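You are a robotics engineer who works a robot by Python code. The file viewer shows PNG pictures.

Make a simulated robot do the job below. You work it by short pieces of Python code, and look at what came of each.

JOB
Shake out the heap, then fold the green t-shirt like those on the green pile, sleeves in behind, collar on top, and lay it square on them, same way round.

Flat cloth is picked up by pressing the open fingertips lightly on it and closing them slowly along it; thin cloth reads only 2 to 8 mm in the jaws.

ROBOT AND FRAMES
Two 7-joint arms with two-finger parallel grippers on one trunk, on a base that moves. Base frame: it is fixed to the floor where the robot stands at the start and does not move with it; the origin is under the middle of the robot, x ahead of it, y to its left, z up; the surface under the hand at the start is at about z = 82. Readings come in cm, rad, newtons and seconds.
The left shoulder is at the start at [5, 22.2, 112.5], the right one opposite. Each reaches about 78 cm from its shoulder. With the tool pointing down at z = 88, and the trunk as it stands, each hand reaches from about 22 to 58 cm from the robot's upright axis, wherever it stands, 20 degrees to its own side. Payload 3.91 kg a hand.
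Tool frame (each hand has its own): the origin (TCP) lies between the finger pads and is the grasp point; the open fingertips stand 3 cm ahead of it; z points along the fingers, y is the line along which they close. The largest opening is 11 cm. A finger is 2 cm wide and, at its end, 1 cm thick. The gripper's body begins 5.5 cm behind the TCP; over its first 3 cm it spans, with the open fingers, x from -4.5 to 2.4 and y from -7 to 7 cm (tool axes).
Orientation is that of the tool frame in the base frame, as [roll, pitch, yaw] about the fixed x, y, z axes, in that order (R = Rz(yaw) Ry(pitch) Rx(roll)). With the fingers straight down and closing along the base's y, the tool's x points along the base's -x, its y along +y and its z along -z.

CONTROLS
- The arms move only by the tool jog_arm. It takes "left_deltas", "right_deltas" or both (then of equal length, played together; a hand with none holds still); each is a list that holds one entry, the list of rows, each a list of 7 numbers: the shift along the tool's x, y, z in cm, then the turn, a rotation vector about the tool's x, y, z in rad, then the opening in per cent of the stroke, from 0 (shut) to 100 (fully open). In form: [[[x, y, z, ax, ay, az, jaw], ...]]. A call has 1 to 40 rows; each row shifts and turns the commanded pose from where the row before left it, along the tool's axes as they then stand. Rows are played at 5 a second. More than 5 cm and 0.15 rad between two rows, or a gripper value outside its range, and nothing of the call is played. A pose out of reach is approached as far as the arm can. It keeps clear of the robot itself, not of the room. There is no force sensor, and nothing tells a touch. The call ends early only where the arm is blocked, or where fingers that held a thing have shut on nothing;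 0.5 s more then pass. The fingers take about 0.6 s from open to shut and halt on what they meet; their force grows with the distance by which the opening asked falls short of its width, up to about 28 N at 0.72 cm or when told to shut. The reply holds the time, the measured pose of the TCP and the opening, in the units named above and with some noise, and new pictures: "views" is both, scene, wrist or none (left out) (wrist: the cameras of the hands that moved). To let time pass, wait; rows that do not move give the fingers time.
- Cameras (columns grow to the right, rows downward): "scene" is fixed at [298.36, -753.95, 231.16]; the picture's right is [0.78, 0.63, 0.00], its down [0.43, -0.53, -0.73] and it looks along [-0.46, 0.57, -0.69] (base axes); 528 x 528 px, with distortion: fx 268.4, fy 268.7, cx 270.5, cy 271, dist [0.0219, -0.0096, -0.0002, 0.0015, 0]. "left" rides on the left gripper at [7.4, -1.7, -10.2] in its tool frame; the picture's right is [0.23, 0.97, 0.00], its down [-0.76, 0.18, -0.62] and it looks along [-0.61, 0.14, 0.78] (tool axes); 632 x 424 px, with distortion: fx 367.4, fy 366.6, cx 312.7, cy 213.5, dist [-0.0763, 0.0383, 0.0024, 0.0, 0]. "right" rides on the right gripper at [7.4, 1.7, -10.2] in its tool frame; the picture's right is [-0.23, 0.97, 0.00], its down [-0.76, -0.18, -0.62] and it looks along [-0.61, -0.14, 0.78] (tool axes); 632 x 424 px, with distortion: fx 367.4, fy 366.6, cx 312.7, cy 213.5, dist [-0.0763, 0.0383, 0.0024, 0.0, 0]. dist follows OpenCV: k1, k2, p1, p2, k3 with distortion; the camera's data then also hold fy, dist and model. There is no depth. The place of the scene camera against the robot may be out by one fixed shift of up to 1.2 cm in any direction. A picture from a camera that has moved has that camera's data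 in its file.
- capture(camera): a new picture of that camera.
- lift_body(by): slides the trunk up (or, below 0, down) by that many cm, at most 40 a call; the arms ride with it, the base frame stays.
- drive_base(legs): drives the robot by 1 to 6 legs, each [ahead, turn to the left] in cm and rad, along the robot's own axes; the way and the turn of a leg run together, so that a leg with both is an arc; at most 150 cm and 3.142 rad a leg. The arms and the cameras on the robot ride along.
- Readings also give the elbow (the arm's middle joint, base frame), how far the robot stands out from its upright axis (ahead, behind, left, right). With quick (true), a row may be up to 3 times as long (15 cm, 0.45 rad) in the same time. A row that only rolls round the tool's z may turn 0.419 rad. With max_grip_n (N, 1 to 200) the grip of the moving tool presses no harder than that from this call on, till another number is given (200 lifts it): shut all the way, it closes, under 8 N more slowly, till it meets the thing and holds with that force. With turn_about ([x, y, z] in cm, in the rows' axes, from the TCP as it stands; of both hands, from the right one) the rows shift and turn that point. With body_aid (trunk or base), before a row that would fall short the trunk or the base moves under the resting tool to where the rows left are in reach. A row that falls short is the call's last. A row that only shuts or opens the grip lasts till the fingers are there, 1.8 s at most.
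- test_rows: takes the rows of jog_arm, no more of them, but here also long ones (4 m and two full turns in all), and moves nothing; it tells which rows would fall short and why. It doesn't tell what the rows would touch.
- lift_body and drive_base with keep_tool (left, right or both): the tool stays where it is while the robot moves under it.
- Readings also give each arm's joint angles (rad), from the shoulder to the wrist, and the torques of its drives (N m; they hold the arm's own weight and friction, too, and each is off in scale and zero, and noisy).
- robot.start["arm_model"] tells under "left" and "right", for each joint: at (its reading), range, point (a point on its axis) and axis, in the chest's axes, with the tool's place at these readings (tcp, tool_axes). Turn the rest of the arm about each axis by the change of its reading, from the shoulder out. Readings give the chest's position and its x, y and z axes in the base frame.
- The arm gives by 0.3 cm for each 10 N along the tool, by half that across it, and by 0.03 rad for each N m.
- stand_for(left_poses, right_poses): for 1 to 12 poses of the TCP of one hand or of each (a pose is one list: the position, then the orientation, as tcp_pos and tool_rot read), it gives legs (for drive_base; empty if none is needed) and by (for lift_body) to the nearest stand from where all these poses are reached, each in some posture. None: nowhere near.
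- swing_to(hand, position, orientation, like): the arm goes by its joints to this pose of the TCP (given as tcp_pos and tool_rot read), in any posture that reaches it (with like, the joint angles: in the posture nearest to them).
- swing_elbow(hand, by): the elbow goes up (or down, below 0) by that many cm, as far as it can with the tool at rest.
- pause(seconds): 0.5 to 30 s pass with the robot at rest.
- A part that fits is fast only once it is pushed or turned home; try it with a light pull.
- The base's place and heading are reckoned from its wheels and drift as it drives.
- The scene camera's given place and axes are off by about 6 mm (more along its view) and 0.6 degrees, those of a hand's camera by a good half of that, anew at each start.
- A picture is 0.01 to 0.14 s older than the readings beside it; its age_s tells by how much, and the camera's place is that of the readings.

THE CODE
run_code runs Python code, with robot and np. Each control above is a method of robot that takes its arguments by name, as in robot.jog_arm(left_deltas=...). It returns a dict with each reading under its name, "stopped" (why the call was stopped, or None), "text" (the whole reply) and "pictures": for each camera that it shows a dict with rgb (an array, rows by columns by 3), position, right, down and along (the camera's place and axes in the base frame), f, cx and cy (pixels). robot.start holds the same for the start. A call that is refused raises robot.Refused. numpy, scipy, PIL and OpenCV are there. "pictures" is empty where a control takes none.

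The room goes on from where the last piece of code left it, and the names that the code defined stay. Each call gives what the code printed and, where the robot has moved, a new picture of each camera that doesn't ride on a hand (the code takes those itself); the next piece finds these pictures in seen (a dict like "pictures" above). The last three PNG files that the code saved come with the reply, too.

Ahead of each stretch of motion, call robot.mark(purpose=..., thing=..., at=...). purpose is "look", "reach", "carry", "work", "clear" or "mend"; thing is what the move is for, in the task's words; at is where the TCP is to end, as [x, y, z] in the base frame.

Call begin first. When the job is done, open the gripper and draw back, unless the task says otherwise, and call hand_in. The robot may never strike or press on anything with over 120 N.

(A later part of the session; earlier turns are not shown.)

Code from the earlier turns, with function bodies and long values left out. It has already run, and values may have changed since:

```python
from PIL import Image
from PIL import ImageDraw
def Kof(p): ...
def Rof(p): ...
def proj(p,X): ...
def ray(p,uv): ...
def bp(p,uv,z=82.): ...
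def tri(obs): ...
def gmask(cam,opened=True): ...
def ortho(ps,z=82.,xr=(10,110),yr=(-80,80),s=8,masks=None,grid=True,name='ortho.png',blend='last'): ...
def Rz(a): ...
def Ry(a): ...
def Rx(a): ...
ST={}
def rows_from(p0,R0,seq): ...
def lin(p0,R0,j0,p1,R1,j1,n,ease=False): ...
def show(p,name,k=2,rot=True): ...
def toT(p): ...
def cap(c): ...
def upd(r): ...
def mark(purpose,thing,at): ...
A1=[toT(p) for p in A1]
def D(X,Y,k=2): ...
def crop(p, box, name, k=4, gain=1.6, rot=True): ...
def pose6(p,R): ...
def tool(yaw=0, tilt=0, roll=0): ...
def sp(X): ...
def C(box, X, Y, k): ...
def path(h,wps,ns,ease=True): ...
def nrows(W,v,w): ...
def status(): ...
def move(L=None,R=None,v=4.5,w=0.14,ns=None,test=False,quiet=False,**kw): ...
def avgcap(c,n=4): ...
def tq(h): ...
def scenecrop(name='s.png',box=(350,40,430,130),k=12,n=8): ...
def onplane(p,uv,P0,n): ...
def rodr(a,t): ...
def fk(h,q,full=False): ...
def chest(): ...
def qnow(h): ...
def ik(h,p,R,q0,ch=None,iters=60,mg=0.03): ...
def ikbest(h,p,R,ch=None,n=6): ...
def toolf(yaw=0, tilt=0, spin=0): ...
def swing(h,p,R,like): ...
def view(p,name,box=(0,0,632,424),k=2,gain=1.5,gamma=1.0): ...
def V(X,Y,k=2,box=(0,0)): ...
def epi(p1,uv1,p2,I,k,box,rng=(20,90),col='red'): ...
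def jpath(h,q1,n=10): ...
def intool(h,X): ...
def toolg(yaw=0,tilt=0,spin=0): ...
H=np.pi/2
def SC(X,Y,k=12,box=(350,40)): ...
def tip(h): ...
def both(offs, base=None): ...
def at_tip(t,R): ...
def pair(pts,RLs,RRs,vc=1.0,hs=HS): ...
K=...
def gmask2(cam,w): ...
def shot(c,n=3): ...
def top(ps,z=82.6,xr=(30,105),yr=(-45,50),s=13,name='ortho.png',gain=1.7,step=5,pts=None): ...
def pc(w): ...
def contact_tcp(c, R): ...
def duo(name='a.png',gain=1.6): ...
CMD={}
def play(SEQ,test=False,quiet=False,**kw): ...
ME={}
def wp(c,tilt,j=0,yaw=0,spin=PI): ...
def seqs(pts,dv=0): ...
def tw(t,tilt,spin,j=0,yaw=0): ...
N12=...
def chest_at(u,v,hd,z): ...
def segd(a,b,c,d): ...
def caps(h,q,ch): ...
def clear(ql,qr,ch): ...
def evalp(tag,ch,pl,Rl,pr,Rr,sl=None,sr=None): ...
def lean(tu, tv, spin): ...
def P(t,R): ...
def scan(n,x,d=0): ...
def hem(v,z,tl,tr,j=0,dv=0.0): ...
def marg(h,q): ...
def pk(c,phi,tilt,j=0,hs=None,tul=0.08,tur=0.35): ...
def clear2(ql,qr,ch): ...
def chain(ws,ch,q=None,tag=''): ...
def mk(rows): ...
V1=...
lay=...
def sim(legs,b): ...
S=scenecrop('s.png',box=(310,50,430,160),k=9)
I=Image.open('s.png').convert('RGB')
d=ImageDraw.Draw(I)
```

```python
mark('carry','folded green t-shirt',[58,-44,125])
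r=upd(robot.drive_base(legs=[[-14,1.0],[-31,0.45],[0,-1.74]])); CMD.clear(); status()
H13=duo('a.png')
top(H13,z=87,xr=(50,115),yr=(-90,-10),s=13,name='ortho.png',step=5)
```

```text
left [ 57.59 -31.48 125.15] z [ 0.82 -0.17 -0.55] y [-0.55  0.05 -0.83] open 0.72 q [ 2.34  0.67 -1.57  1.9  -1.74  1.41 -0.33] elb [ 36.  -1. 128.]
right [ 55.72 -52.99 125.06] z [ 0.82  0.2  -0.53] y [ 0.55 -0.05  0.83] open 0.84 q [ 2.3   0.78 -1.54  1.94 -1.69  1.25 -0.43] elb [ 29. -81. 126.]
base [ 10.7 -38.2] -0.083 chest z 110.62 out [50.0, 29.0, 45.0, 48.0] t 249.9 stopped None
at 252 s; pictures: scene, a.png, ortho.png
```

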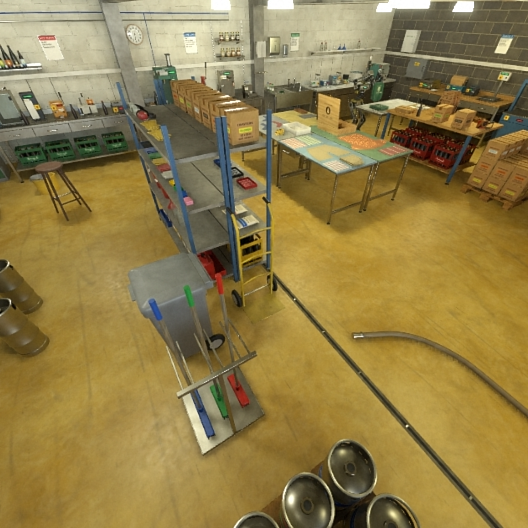

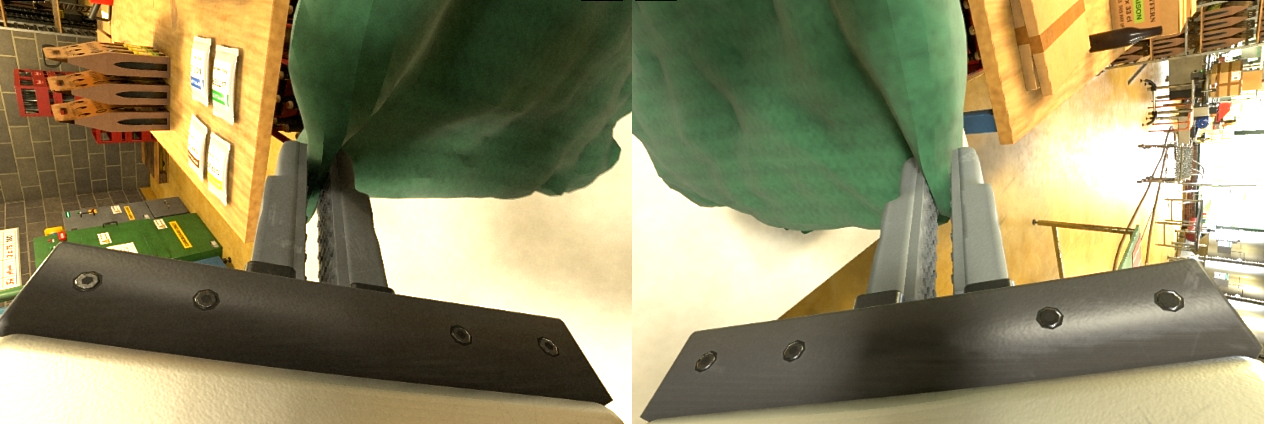

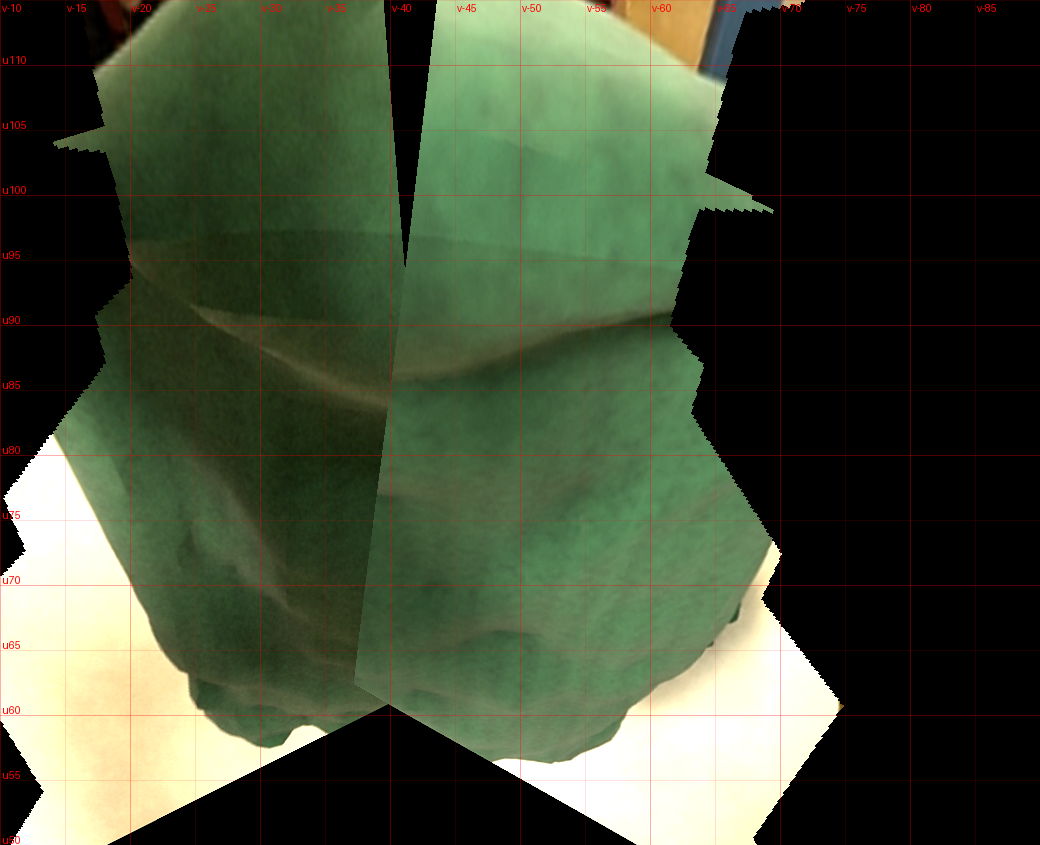

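```python
mark('carry','folded green t-shirt',[74,-53,126])
r=upd(robot.drive_base(legs=[[14.3,-0.04]])); CMD.clear(); status()
w=pk([77,-53.3,123.5],H,0.6,tul=-0.12,tur=0.22)
t=move(L=[w[0]],R=[w[1]],v=2.2,w=0.09,test=True,quiet=True); print(t)
if 'every row' in t:
    move(L=[w[0]],R=[w[1]],v=2.2,w=0.09)
    H14=duo('a.png')
    top(H14,z=87,xr=(50,95),yr=(-85,-22),s=16,name='ortho.png',step=2)
```

```text
left [ 71.62 -34.97 125.12] z [ 0.81 -0.21 -0.55] y [-0.55  0.07 -0.83] open 0.72 q [ 2.34  0.67 -1.57  1.9  -1.74  1.41 -0.33] elb [ 52.  -4. 128.]
right [ 68.86 -56.35 125.04] z [ 0.83  0.16 -0.53] y [ 0.55 -0.07  0.83] open 0.82 q [ 2.3   0.78 -1.54  1.94 -1.69  1.25 -0.43] elb [ 41. -84. 126.]
base [ 24.  -39.9] -0.128 chest z 110.61 out [50.0, 29.0, 45.0, 48.0] t 253.8 stopped None
every row is in reach
left [ 75.33 -42.7  125.97] z [ 0.56 -0.12 -0.82] y [-0.83 -0.   -0.56] open 0.7 q [ 2.28  0.23 -1.56  1.22 -1.46  1.6  -0.47] elb [ 55. -16. 130.]
right [ 75.31 -64.33 125.9 ] z [ 0.55  0.22 -0.8 ] y [ 0.82 -0.01  0.57] open 0.82 q [ 2.2   0.65 -1.51  1.27 -1.32  1.5  -1.05] elb [ 44. -81. 125.]
base [ 24.6 -39.9] -0.129 chest z 110.62 out [57.0, 29.0, 33.0, 45.0] t 256.6 stopped None
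at 257 s; pictures: scene, a.png, ortho.png
```

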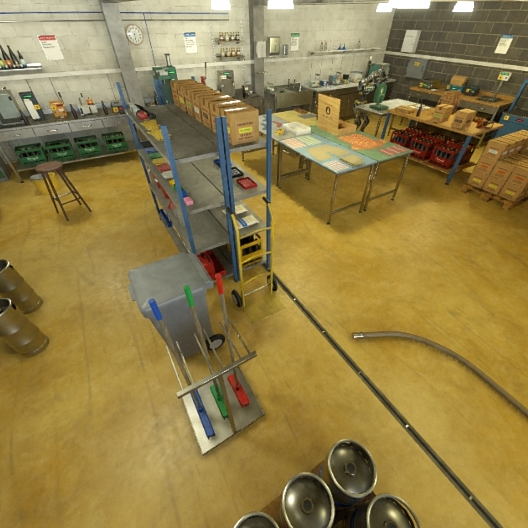

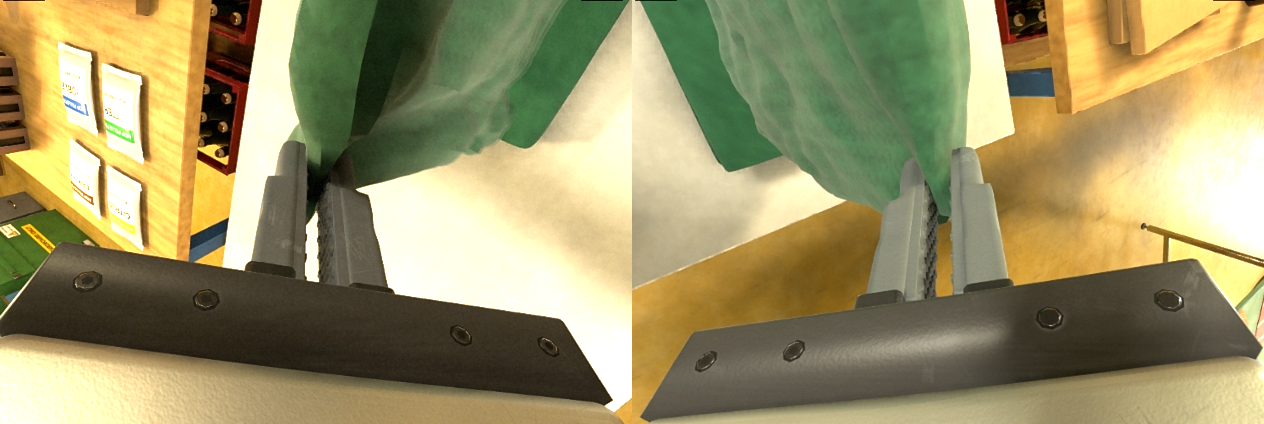

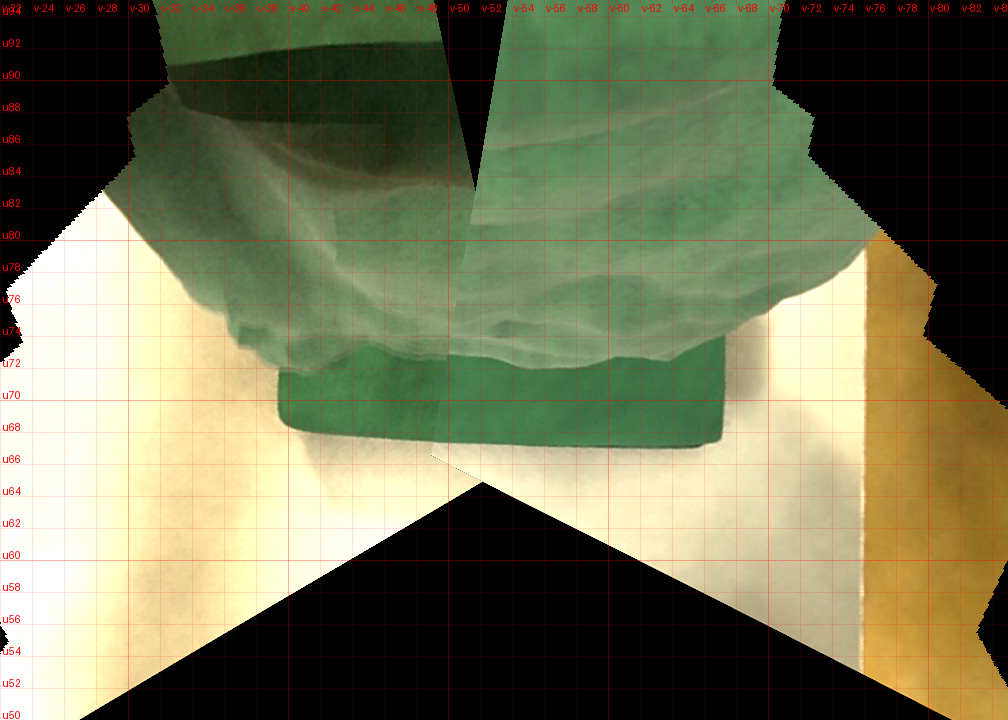

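```python
def withmask(p):
    p=dict(p)
    if 'mask' not in p: p['mask']=gmask2(p['cam'],11)
    return p
A_=top([withmask(N12[1])],z=86.8,xr=(60,108),yr=(-80,-32),s=14,name='o1.png',step=2)
A_=top([withmask(K[1])],z=86.8,xr=(60,108),yr=(-80,-32),s=14,name='o2.png',step=2)
A_=top([withmask(A1[1])],z=86.8,xr=(60,108),yr=(-80,-32),s=14,name='o3.png',step=2)
I=Image.new('RGB',(672*3,672))
for i,n in enumerate(['o1.png','o2.png','o3.png']): I.paste(Image.open(n),(672*i,0))
I.save('a.png')
import os
for n in ['o1.png','o2.png','o3.png']: os.remove(n)
top(H14,z=82.3,xr=(50,125),yr=(-90,10),s=10,name='ortho.png',step=5);
```

```text
at 257 s; pictures: ortho.png
```

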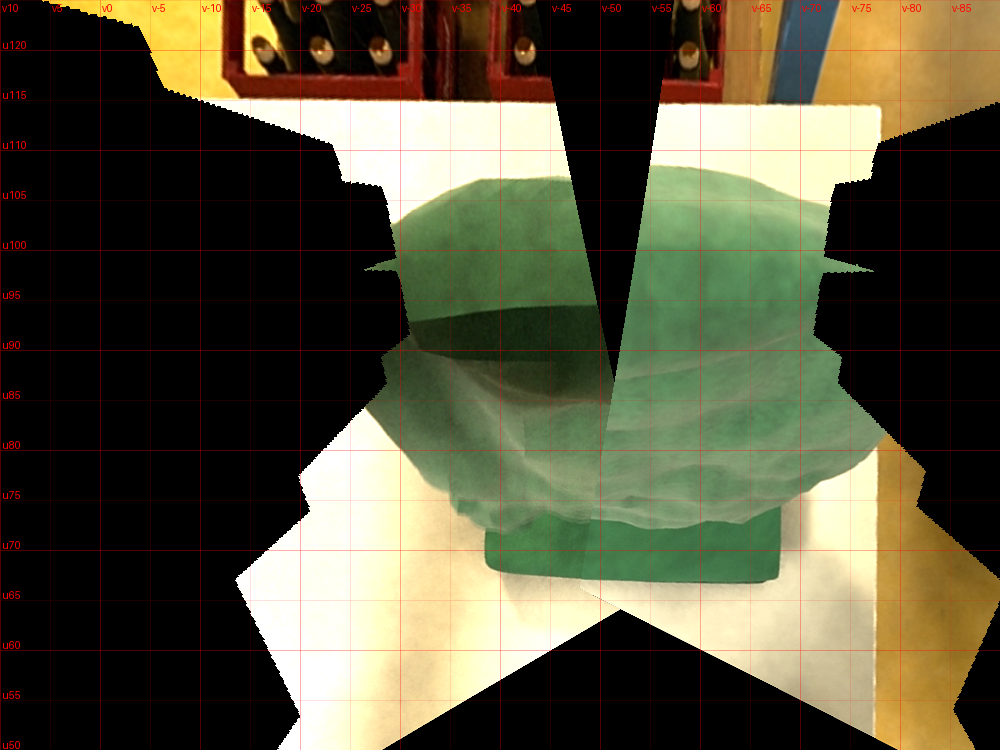

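View /tmp/a.png

```text
The path /tmp/a.png does not exist. Please provide a valid path.
```

```python
I.save('b.png'); print(os.getcwd())
```

```text
/workdir/runs/start0
at 257 s; pictures: none, as the robot has not moved
```

View /workdir/runs/start0/b.png

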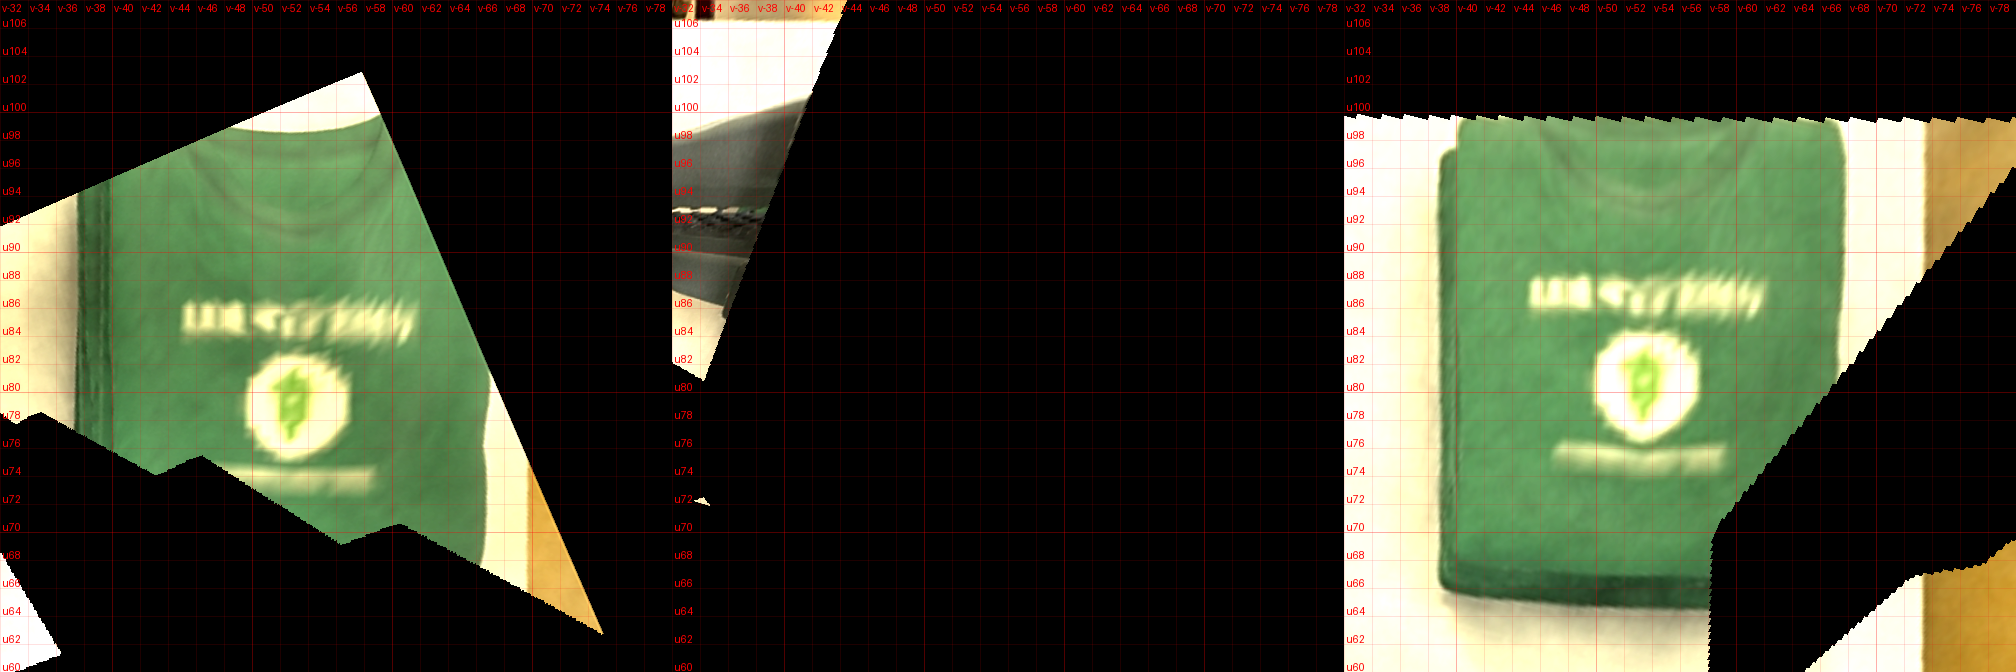

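```python
PY=-0.025
def on(u,z,tl,tul=-0.18,tur=0.2,j=0,hs=10.3,dv=0.0): return pk([u,-53.2+PY*(u-67.4)+dv,z],H+PY,tl,j=j,tul=tul,tur=tur,hs=hs)
for h,p,uv in(('left',H14[0],(310,215)),('right',H14[1],(313,222))):
    print(h,[(k,proj(p,ST[h][0]+ST[h][1][:,2]*k).round(0)) for k in (3,2,1,0,-1)])
for um in (104.5,103.5,102.5):
    out=[on(90,123,1.0),on(um-2,121,1.25,-0.26,0.13),on(um,118,1.3,-0.28,0.12),on(um,114,1.3,-0.28,0.12)]
    back=[on(97,110,1.15,-0.24,0.15),on(88,102.5,1.0),on(79,94.5,0.9),on(74,90.3,0.85),on(69.7,88.6,0.8)]
    t=move(L=[a[0] for a in out+back],R=[a[1] for a in out+back],v=2.5,w=0.1,test=True,quiet=True); print(um,t)
chain(out+back,chest());
```

```text
left [(3, array([312., 162.])), (2, array([312., 176.])), (1, array([312., 190.])), (0, array([312., 207.])), (-1, array([312., 226.]))]
right [(3, array([313., 156.])), (2, array([313., 169.])), (1, array([313., 183.])), (0, array([314., 199.])), (-1, array([314., 218.]))]
104.5 every row is in reach
103.5 every row is in reach
102.5 every row is in reach
0 L [ 2.11  0.25 -1.61  1.15 -1.88  1.17 -0.57] 0.0 R [ 1.99  0.55 -1.45  1.14 -1.67  1.06 -1.12] 0.0 (np.float64(5.1), 5, 5)
1 L [ 1.94  0.17 -1.67  0.83 -2.05  0.72 -0.69] 0.0 R [ 1.86  0.32 -1.51  0.74 -1.81  0.65 -1.22] 0.0 (np.float64(5.2), 5, 5)
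2 L [ 1.87  0.16 -1.71  0.79 -2.13  0.6  -0.64] 0.0 R [ 1.8   0.28 -1.55  0.68 -1.84  0.52 -1.19] 0.0 (np.float64(5.4), 5, 5)
3 L [ 1.81  0.19 -1.74  0.87 -2.28  0.57 -0.48] 0.0 R [ 1.74  0.33 -1.59  0.77 -1.97  0.47 -1.04] 0.0 (np.float64(5.4), 5, 5)
4 L [ 1.83  0.3  -1.74  1.2  -2.28  0.81 -0.34] 0.0 R [ 1.73  0.53 -1.56  1.14 -2.03  0.65 -0.9 ] 0.0 (np.float64(5.2), 5, 5)
5 L [ 1.81  0.4  -1.78  1.6  -2.34  1.08 -0.07] 0.0 R [ 1.59  0.79 -1.49  1.6  -2.12  0.8  -0.75] 0.0 (np.float64(5.1), 5, 5)
6 L [ 1.74  0.44 -1.84  1.92 -2.45  1.23  0.19] 0.0 R [ 1.35  0.98 -1.39  1.96 -2.31  0.9  -0.59] 0.0 (np.float64(5.1), 5, 5)
7 L [ 1.69  0.42 -1.91  2.05 -2.51  1.31  0.34] 0.0 R [ 1.13  1.06 -1.28  2.12 -2.41  0.94 -0.54] 0.0 (np.float64(5.1), 5, 5)
8 L [ 1.7   0.38 -1.96  2.15 -2.49  1.37  0.46] 0.0 R [ 0.99  1.13 -1.19  2.25 -2.44  1.   -0.52] 0.0 (np.float64(5.1), 5, 5)
at 257 s; pictures: scene
```

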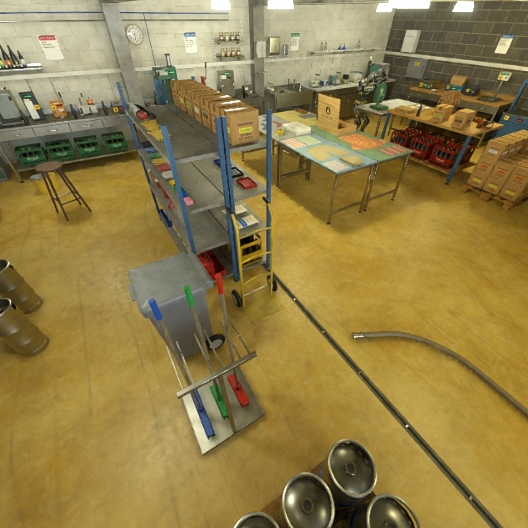

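```python
out=[on(90,123,1.0),on(100.5,121,1.22,-0.25,0.14),on(103,118,1.28,-0.27,0.12),on(102.5,114.8,1.27,-0.27,0.12)]
back=[on(99,111.5,1.2,-0.25,0.14),on(88,102.5,1.02),on(80,95.5,0.92),on(76,92.3,0.87)]
W_=out+back; vs=[2.6,2.2,1.4,1.2,1.6,2.2,2.2,1.7]
t=move(L=[a[0] for a in W_],R=[a[1] for a in W_],v=vs,w=0.1,test=True,quiet=True); print(t,nrows({'left':[a[0] for a in W_],'right':[a[1] for a in W_]},vs,0.1))
if 'every row' in t:
    mark('carry','folded green t-shirt onto the green pile',[68.5,-53.2,90.7])
    move(L=[a[0] for a in W_],R=[a[1] for a in W_],v=vs,w=0.1)
    H15=duo('a.png')
    top(H15,z=87,xr=(58,112),yr=(-80,-26),s=16,name='ortho.png',step=2)
    scenecrop('s.png',box=(360,80,410,125),k=20)
```

```text
every row is in reach [5, 5, 3, 3, 3, 7, 5, 3]
left [ 74.01 -42.47  94.2 ] z [ 0.75 -0.2  -0.64] y [-0.65  0.02 -0.76] open 0.7 q [ 1.73  0.43 -1.9   2.   -2.47  1.27  0.29] elb [ 61. -11. 115.]
right [ 73.44 -64.35  94.22] z [ 0.76  0.18 -0.63] y [ 0.64 -0.02  0.77] open 0.79 q [ 1.63  1.03 -1.8   2.06 -2.39  0.78 -0.36] elb [ 40. -89. 111.]
base [ 24.6 -39.9] -0.129 chest z 110.73 out [55.0, 29.0, 39.0, 53.0] t 264.8 stopped None
at 265 s; pictures: scene, a.png, ortho.png, s.png
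```

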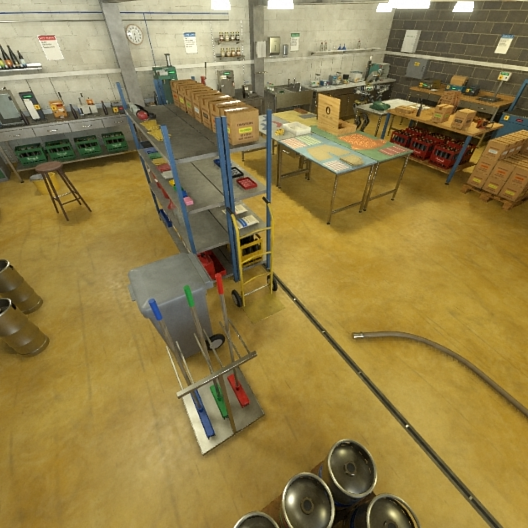

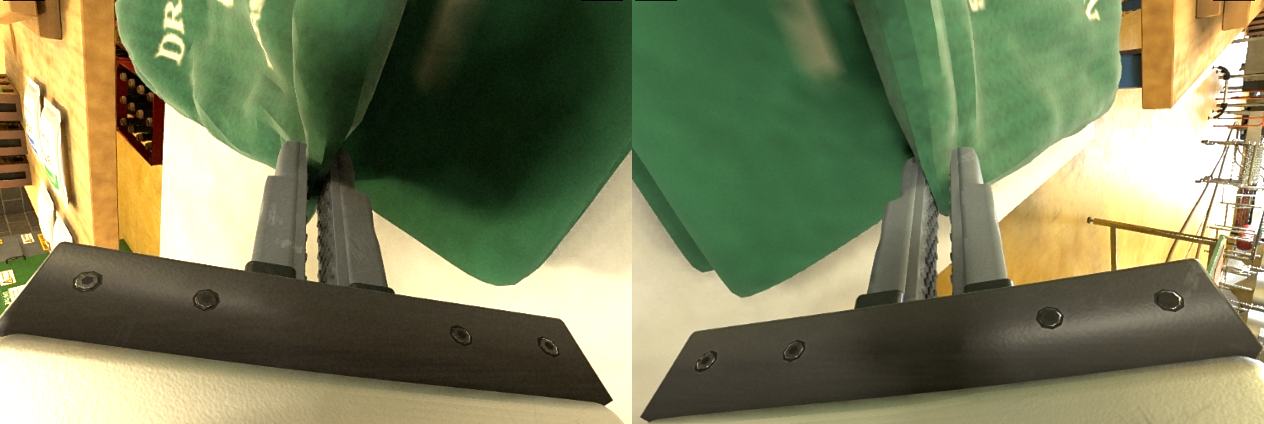

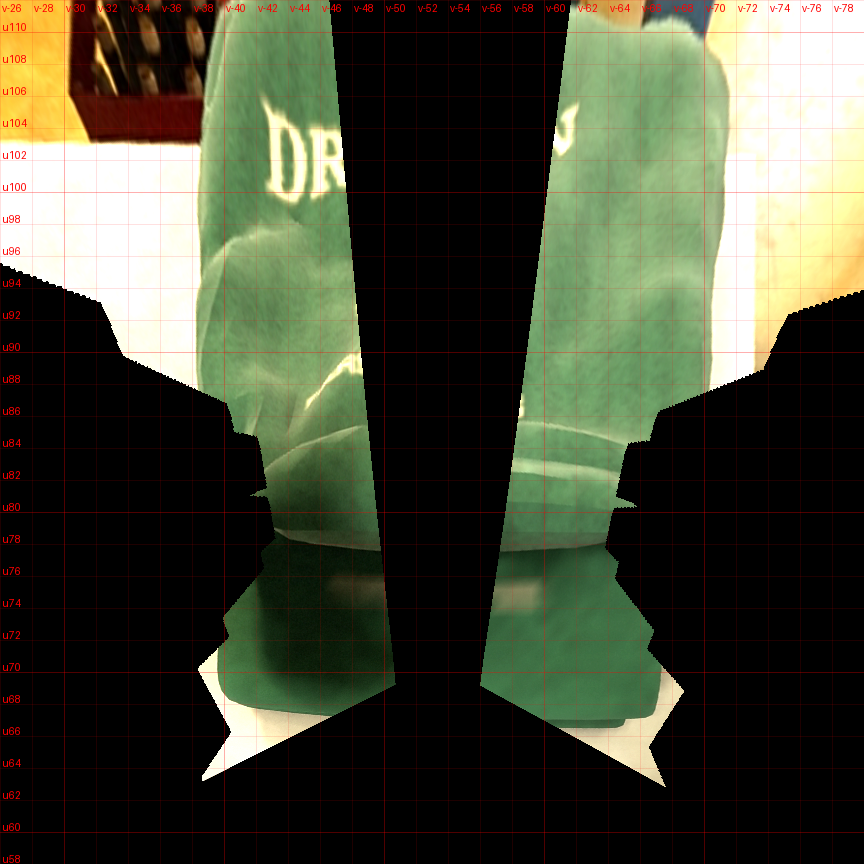

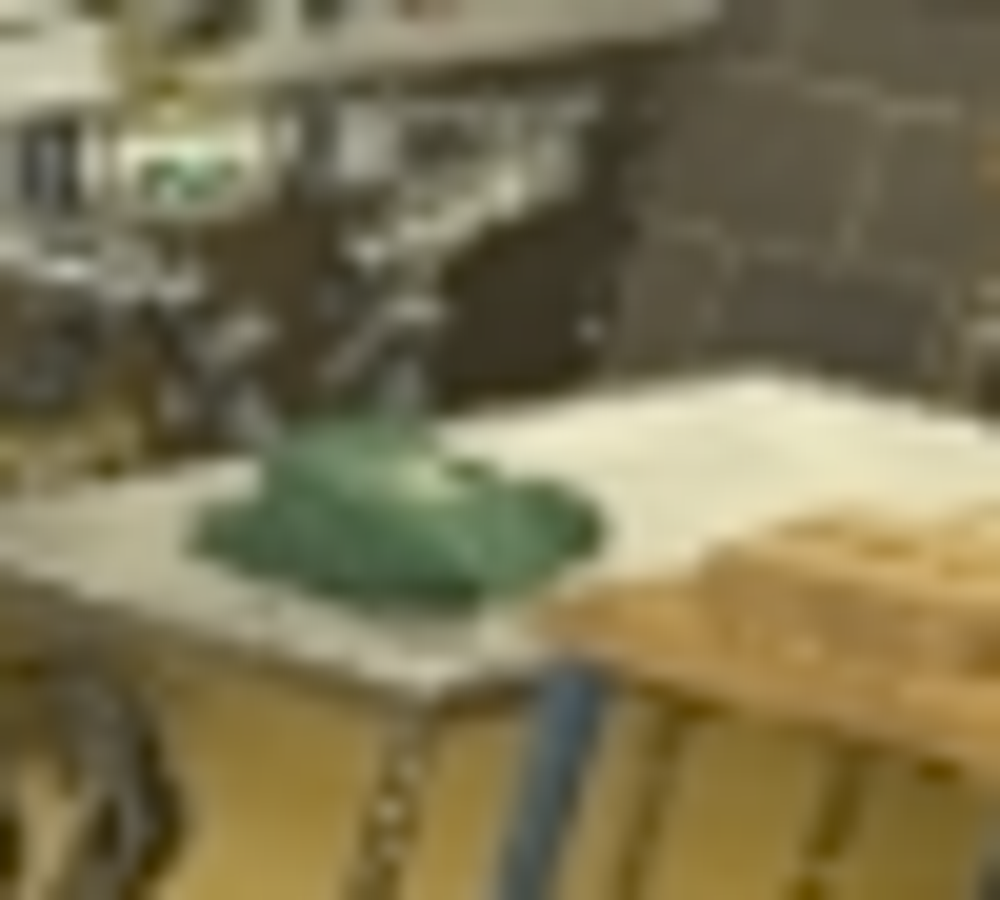

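```python
W_=[on(73,89.8,0.85),on(70.5,88.7,0.84)]
t=move(L=[a[0] for a in W_],R=[a[1] for a in W_],ns=[3,3],test=True,quiet=True); print(t)
if 'every row' in t:
    move(L=[a[0] for a in W_],R=[a[1] for a in W_],ns=[3,3])
    print(ME['left'][0]-CMD['left'][0],ME['right'][0]-CMD['right'][0])
    H16=duo('a.png')
    top(H16,z=87,xr=(58,112),yr=(-80,-26),s=16,name='ortho.png',step=2)
    scenecrop('s.png',box=(360,80,410,125),k=20)
```

```text
every row is in reach
left [ 68.48 -42.4   90.66] z [ 0.73 -0.2  -0.66] y [-0.67  0.01 -0.74] open 0.72 q [ 1.65  0.39 -1.93  2.14 -2.56  1.4   0.43] elb [ 61. -12. 112.]
right [ 68.04 -64.23  90.7 ] z [ 0.73  0.18 -0.65] y [ 0.67 -0.02  0.74] open 0.8 q [ 1.52  1.14 -1.81  2.23 -2.54  0.82 -0.26] elb [ 37. -90. 110.]
base [ 24.6 -39.9] -0.129 chest z 110.73 out [50.0, 29.0, 38.0, 55.0] t 266.7 stopped None
[-0.08964188 -0.00994962 -0.01003727] [ 0.00398448 -0.1097507   0.03752598]
at 267 s; pictures: scene, a.png, ortho.png, s.png
```

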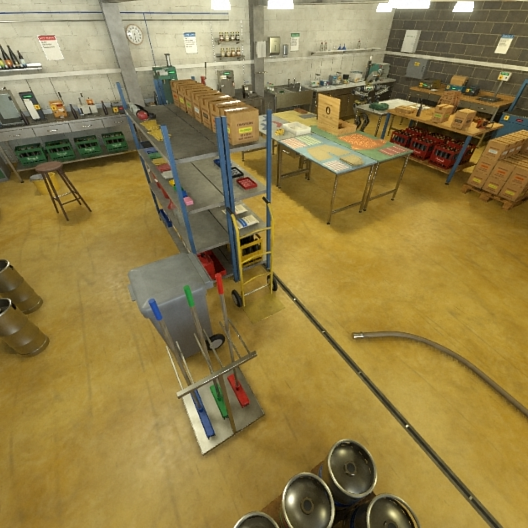

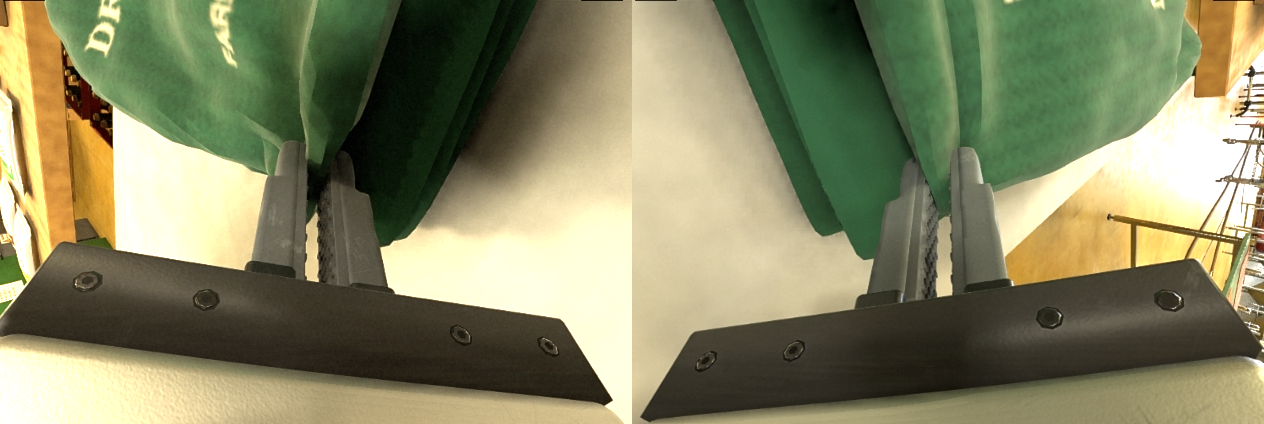

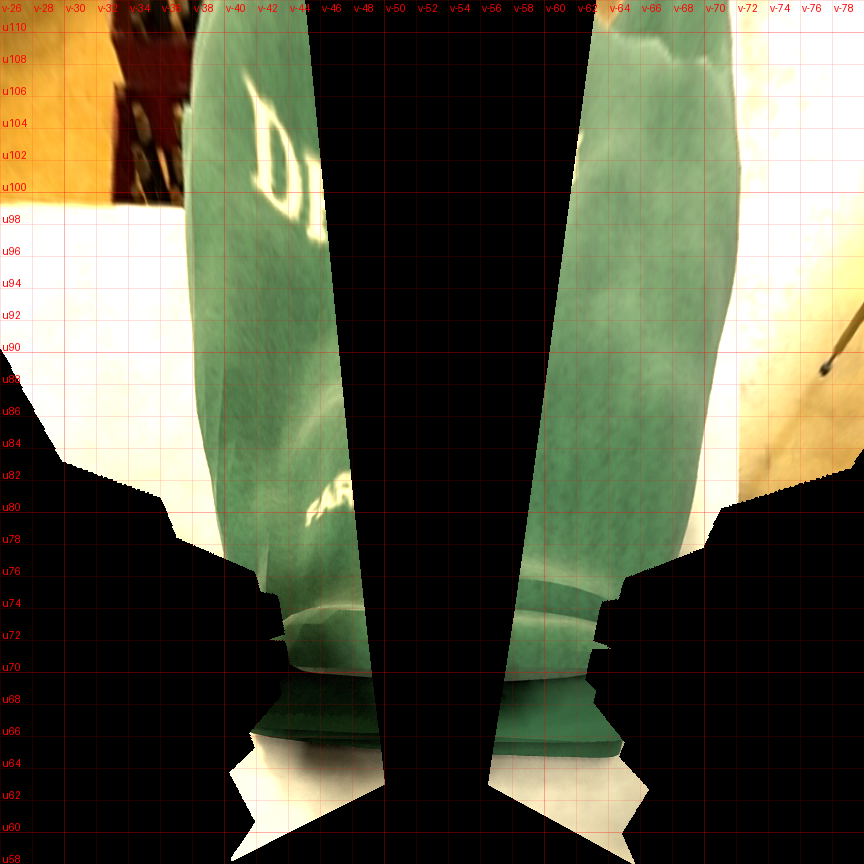

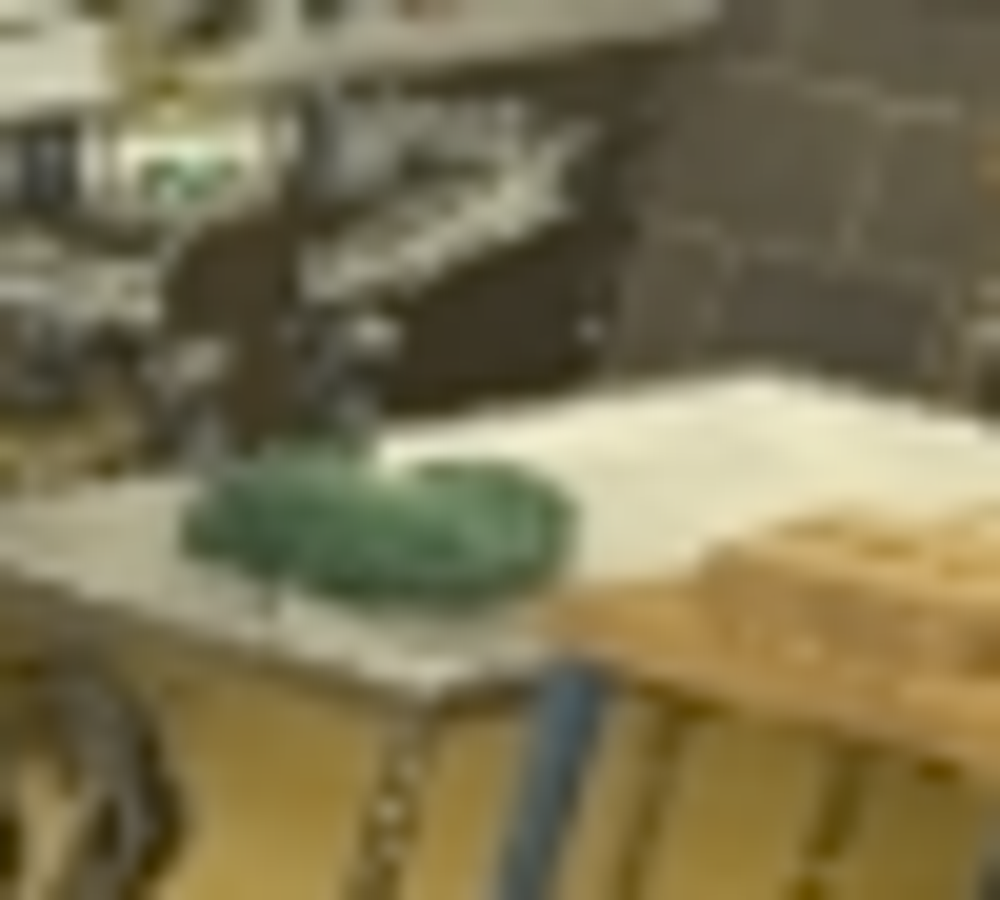

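```python
W_=[on(69.5,88.6,0.84),on(70.1,89.35,0.84,j=pc(2.8)),on(66.3,91.0,0.76,j=pc(3.2)),on(65.5,97,0.55,j=pc(4.5),tul=-0.25,tur=0.25)]
Rl=lean(0.32,-0.68,3*H); Rr=lean(0.32,0.6,H)
Lw=[a[0] for a in W_]+[(at_tip([85,-46,116],Rl),Rl,100)]; Rw=[a[1] for a in W_]+[(at_tip([83,-64,116],Rr),Rr,100)]
ns=[2,4,4,3,8]
t=move(L=Lw,R=Rw,ns=ns,test=True,quiet=True); print(t)
chain(list(zip(Lw,Rw)),chest());
```

```text
every row is in reach
0 L [ 1.71  0.36 -2.    2.17 -2.54  1.39  0.51] 0.0 R [ 1.1   1.16 -1.35  2.27 -2.53  0.93 -0.42] 0.0 (np.float64(5.1), 5, 5)
1 L [ 1.73  0.37 -1.98  2.16 -2.52  1.37  0.48] 0.0 R [ 0.98  1.13 -1.18  2.25 -2.48  0.98 -0.51] 0.0 (np.float64(5.1), 5, 5)
2 L [ 1.81  0.36 -1.94  2.26 -2.35  1.4   0.53] 0.0 R [ 1.01  1.2  -1.13  2.37 -2.33  1.08 -0.51] 0.0 (np.float64(5.1), 5, 5)
3 L [ 1.89  0.5  -1.71  2.21 -1.93  1.3   0.25] 0.0 R [ 1.38  1.17 -1.18  2.25 -1.79  1.26 -0.65] 0.0 (np.float64(6.8), 5, 5)
4 L [ 1.91  0.33 -1.4   1.03 -1.28  1.25 -0.57] 0.0 R [ 1.92  0.47 -1.37  0.71 -1.12  1.58 -1.21] 0.0 (np.float64(15.6), 4, 4)
at 267 s; pictures: scene
```

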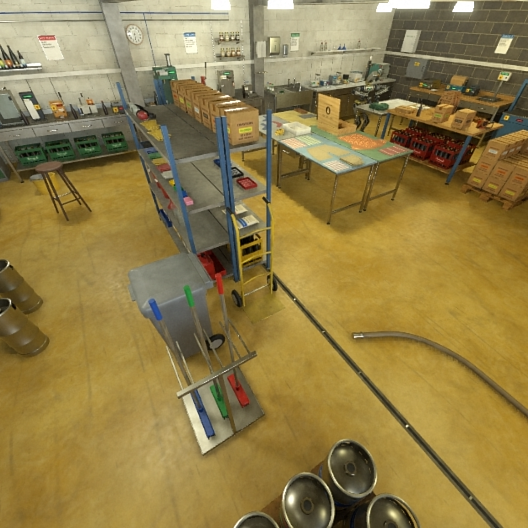

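```python
move(L=Lw[:1],R=Rw[:1],ns=[2],quiet=True)
mark('clear','green t-shirt',[64,-53,99.5])
move(L=Lw[1:4],R=Rw[1:4],ns=[4,4,3])
H17=duo('a.png')
top(H17,z=88,xr=(58,112),yr=(-80,-26),s=16,name='ortho.png',step=2);
```

```text
left [ 64.2  -42.06  99.46] z [ 0.5  -0.26 -0.83] y [-0.85  0.02 -0.52] open 4.52 q [ 1.81  0.51 -1.63  2.2  -1.95  1.37  0.22] elb [ 60.  -9. 117.]
right [ 63.7  -64.25  99.5 ] z [ 0.51  0.24 -0.82] y [ 0.85 -0.02  0.53] open 4.54 q [ 1.84  1.2  -1.69  2.26 -1.72  1.09 -0.62] elb [ 35. -91. 114.]
base [ 24.6 -39.9] -0.129 chest z 110.54 out [47.0, 29.0, 41.0, 55.0] t 271.5 stopped None
at 271 s; pictures: scene, a.png, ortho.png
```

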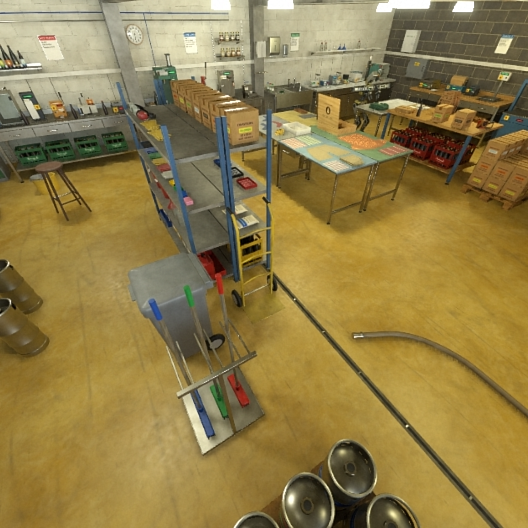

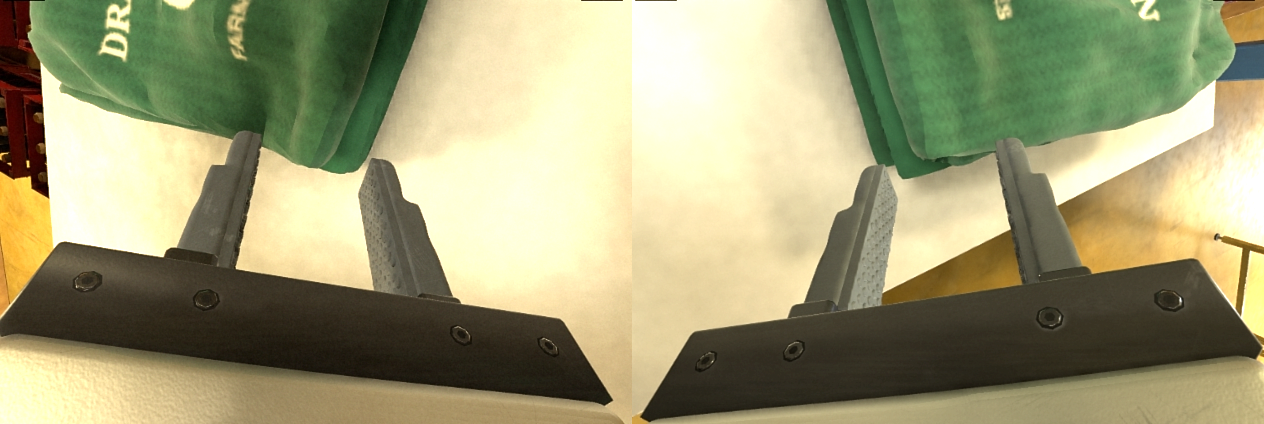

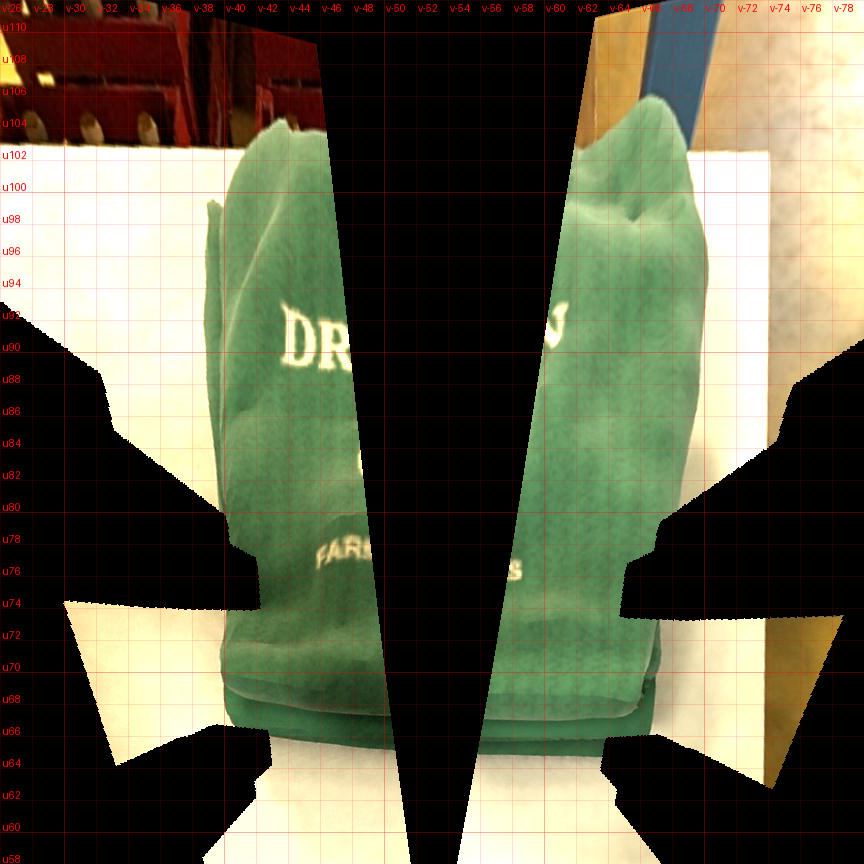

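```python
mark('clear','green t-shirt',[83,-55,118.5])
move(L=Lw[4:],R=Rw[4:],v=4.5)
H18=duo('a.png')
top(H18[:1],z=89,xr=(60,108),yr=(-76,-32),s=16,name='o1.png',step=2)
top(H18[1:],z=89,xr=(60,108),yr=(-76,-32),s=16,name='o2.png',step=2)
print([p['position'].round(1) for p in H18])
```

```text
left [ 83.96 -44.21 118.16] z [ 0.31 -0.6  -0.74] y [-0.95 -0.2  -0.24] open 11.0 q [ 1.86  0.32 -1.3   1.03 -1.37  1.3  -0.56] elb [ 60. -14. 119.]
right [ 82.04 -65.7  118.37] z [ 0.31  0.54 -0.78] y [ 0.95 -0.17  0.26] open 10.96 q [ 1.95  0.47 -1.47  0.7  -1.03  1.56 -1.24] elb [ 50. -77. 121.]
base [ 24.6 -39.9] -0.129 chest z 110.65 out [68.0, 29.0, 37.0, 40.0] t 273.6 stopped None
[array([ 82.4, -43.6, 130.6]), array([ 80.5, -65.4, 130.8])]
at 274 s; pictures: scene, a.png, o1.png, o2.png
```

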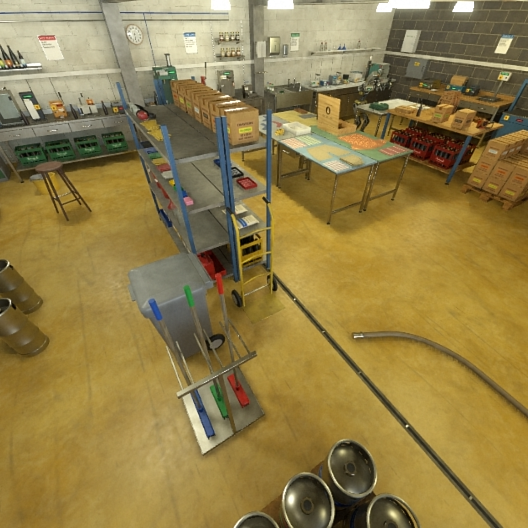

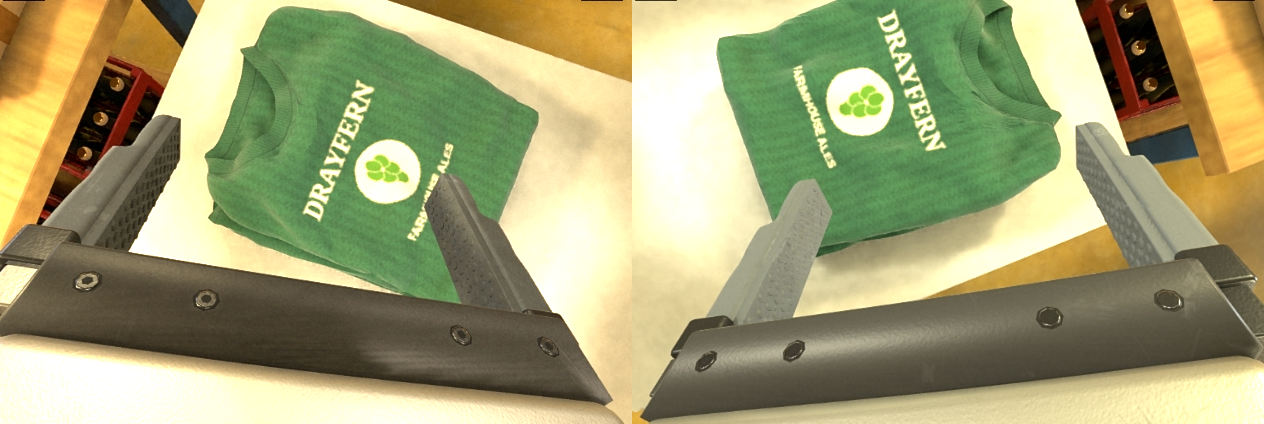

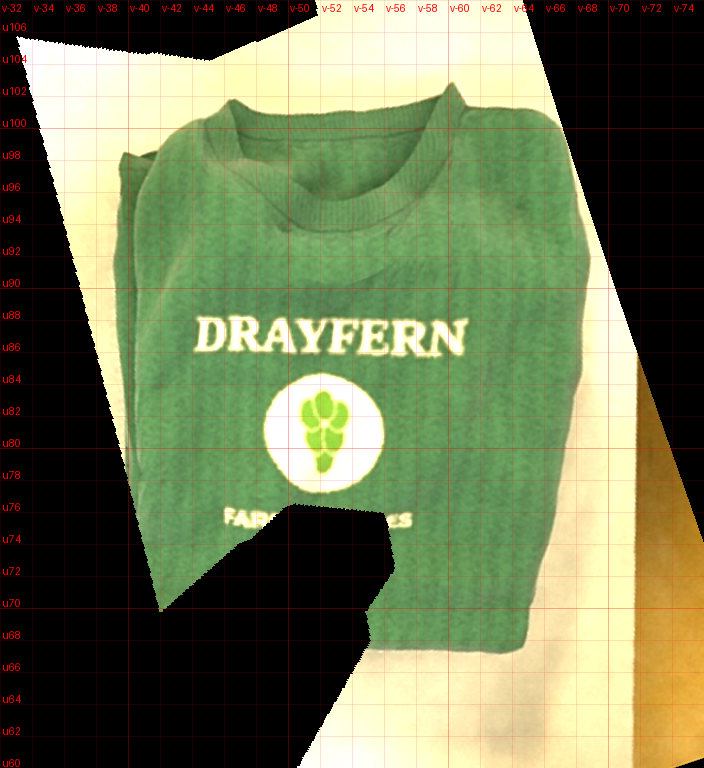

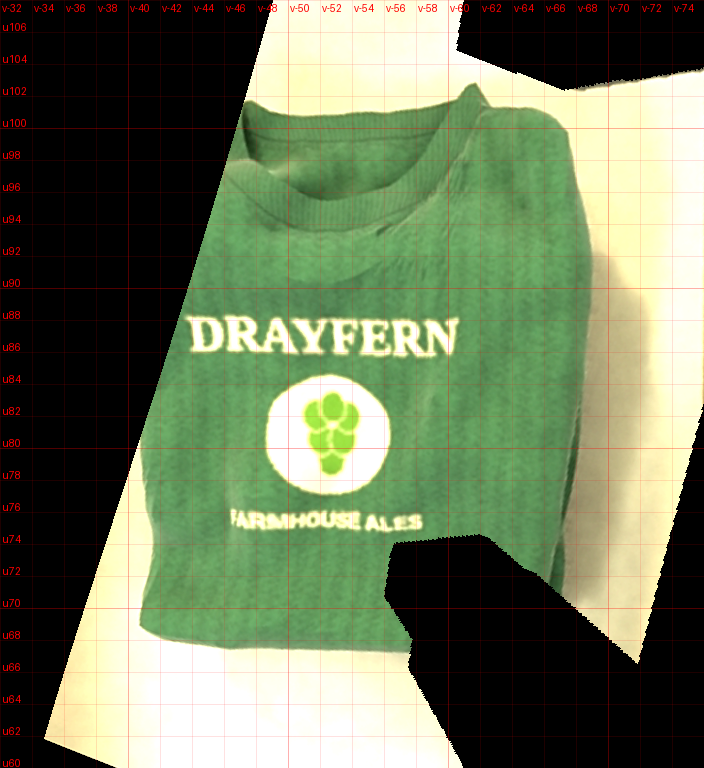

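```python
import cv2
H19=[shot('left',4),shot('right',4)]
xr=(64,105); yr=(-71,-37); s=8
zs=np.arange(85,94.01,0.25); C=[]
for z in zs:
    a,b=[ortho([p],z,xr,yr,s,masks=[p['mask']],grid=False,name=None).astype(np.float32) for p in H19]
    ok=(a.sum(2)>0)&(b.sum(2)>0)
    a=a[...,1]; b=b[...,1]
    hp=lambda x: cv2.GaussianBlur(x,(0,0),0.8)-cv2.GaussianBlur(x,(0,0),5)
    a=hp(a); b=hp(b); G=lambda x: cv2.GaussianBlur(x,(0,0),9)
    C.append(np.where(ok,G(a*b)/np.sqrt(G(a*a)*G(b*b)+1e-6),-1))
C=np.array(C); Z=zs[C.argmax(0)]; Q=C.max(0)
print('     '+' '.join(f'{v:5d}' for v in range(-43,-68,-3)))
for u in range(100,67,-3):
    print(f'{u:4d} '+' '.join((f'{Z[int((xr[1]-u)*s),int((yr[1]-v)*s)]:5.1f}' if Q[int((xr[1]-u)*s),int((yr[1]-v)*s)]>0.45 else '    .') for v in range(-43,-68,-3)))
pile=[(68.1,-39.5),(67.0,-67.1),(98.8,-67.9),(99.5,-40.3)]
I=Image.new('RGB',(1264*1,848//1))
ims=[]
for p in H19:
    im=view(p,None,box=(0,0,632,330),k=2,gain=1.5); d=ImageDraw.Draw(im)
    pts=[tuple((proj(p,np.array([a,b,86.5]))+0.5)*2) for a,b in pile+pile[:1]]; d.line(pts,fill=(255,0,0),width=2); ims.append(im)
I=Image.new('RGB',(1264,1320)); I.paste(ims[0],(0,0)); I.paste(ims[1],(0,660)); I.save('a.png')
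```

```text
-43   -46   -49   -52   -55   -58   -61   -64   -67
 100     .     .  87.5  87.0  87.0  87.5  87.5  88.2     .
  97     .     .  88.5  89.0  88.2  88.0  88.2     .     .
  94     .     .  90.8  90.0  89.8     .     .  89.2     .
  91  85.8  85.0  89.2  90.8  90.5  90.2  90.2  90.2     .
  88     .  89.5  89.2  89.0  89.0  89.5  90.0  90.0     .
  85     .  89.2  89.0  88.8  88.8  89.2  90.0  89.8  89.0
  82     .  88.8  88.8  88.2  88.2  88.2  90.0  89.5  87.5
  79     .  88.8  89.2  88.2  88.0  88.2  89.5  87.0  87.2
  76     .  88.2     .     .     .  87.8     .     .  87.2
  73     .     .     .     .     .     .     .     .     .
  70     .     .     .     .     .     .     .     .     .
at 274 s; pictures: a.png
```

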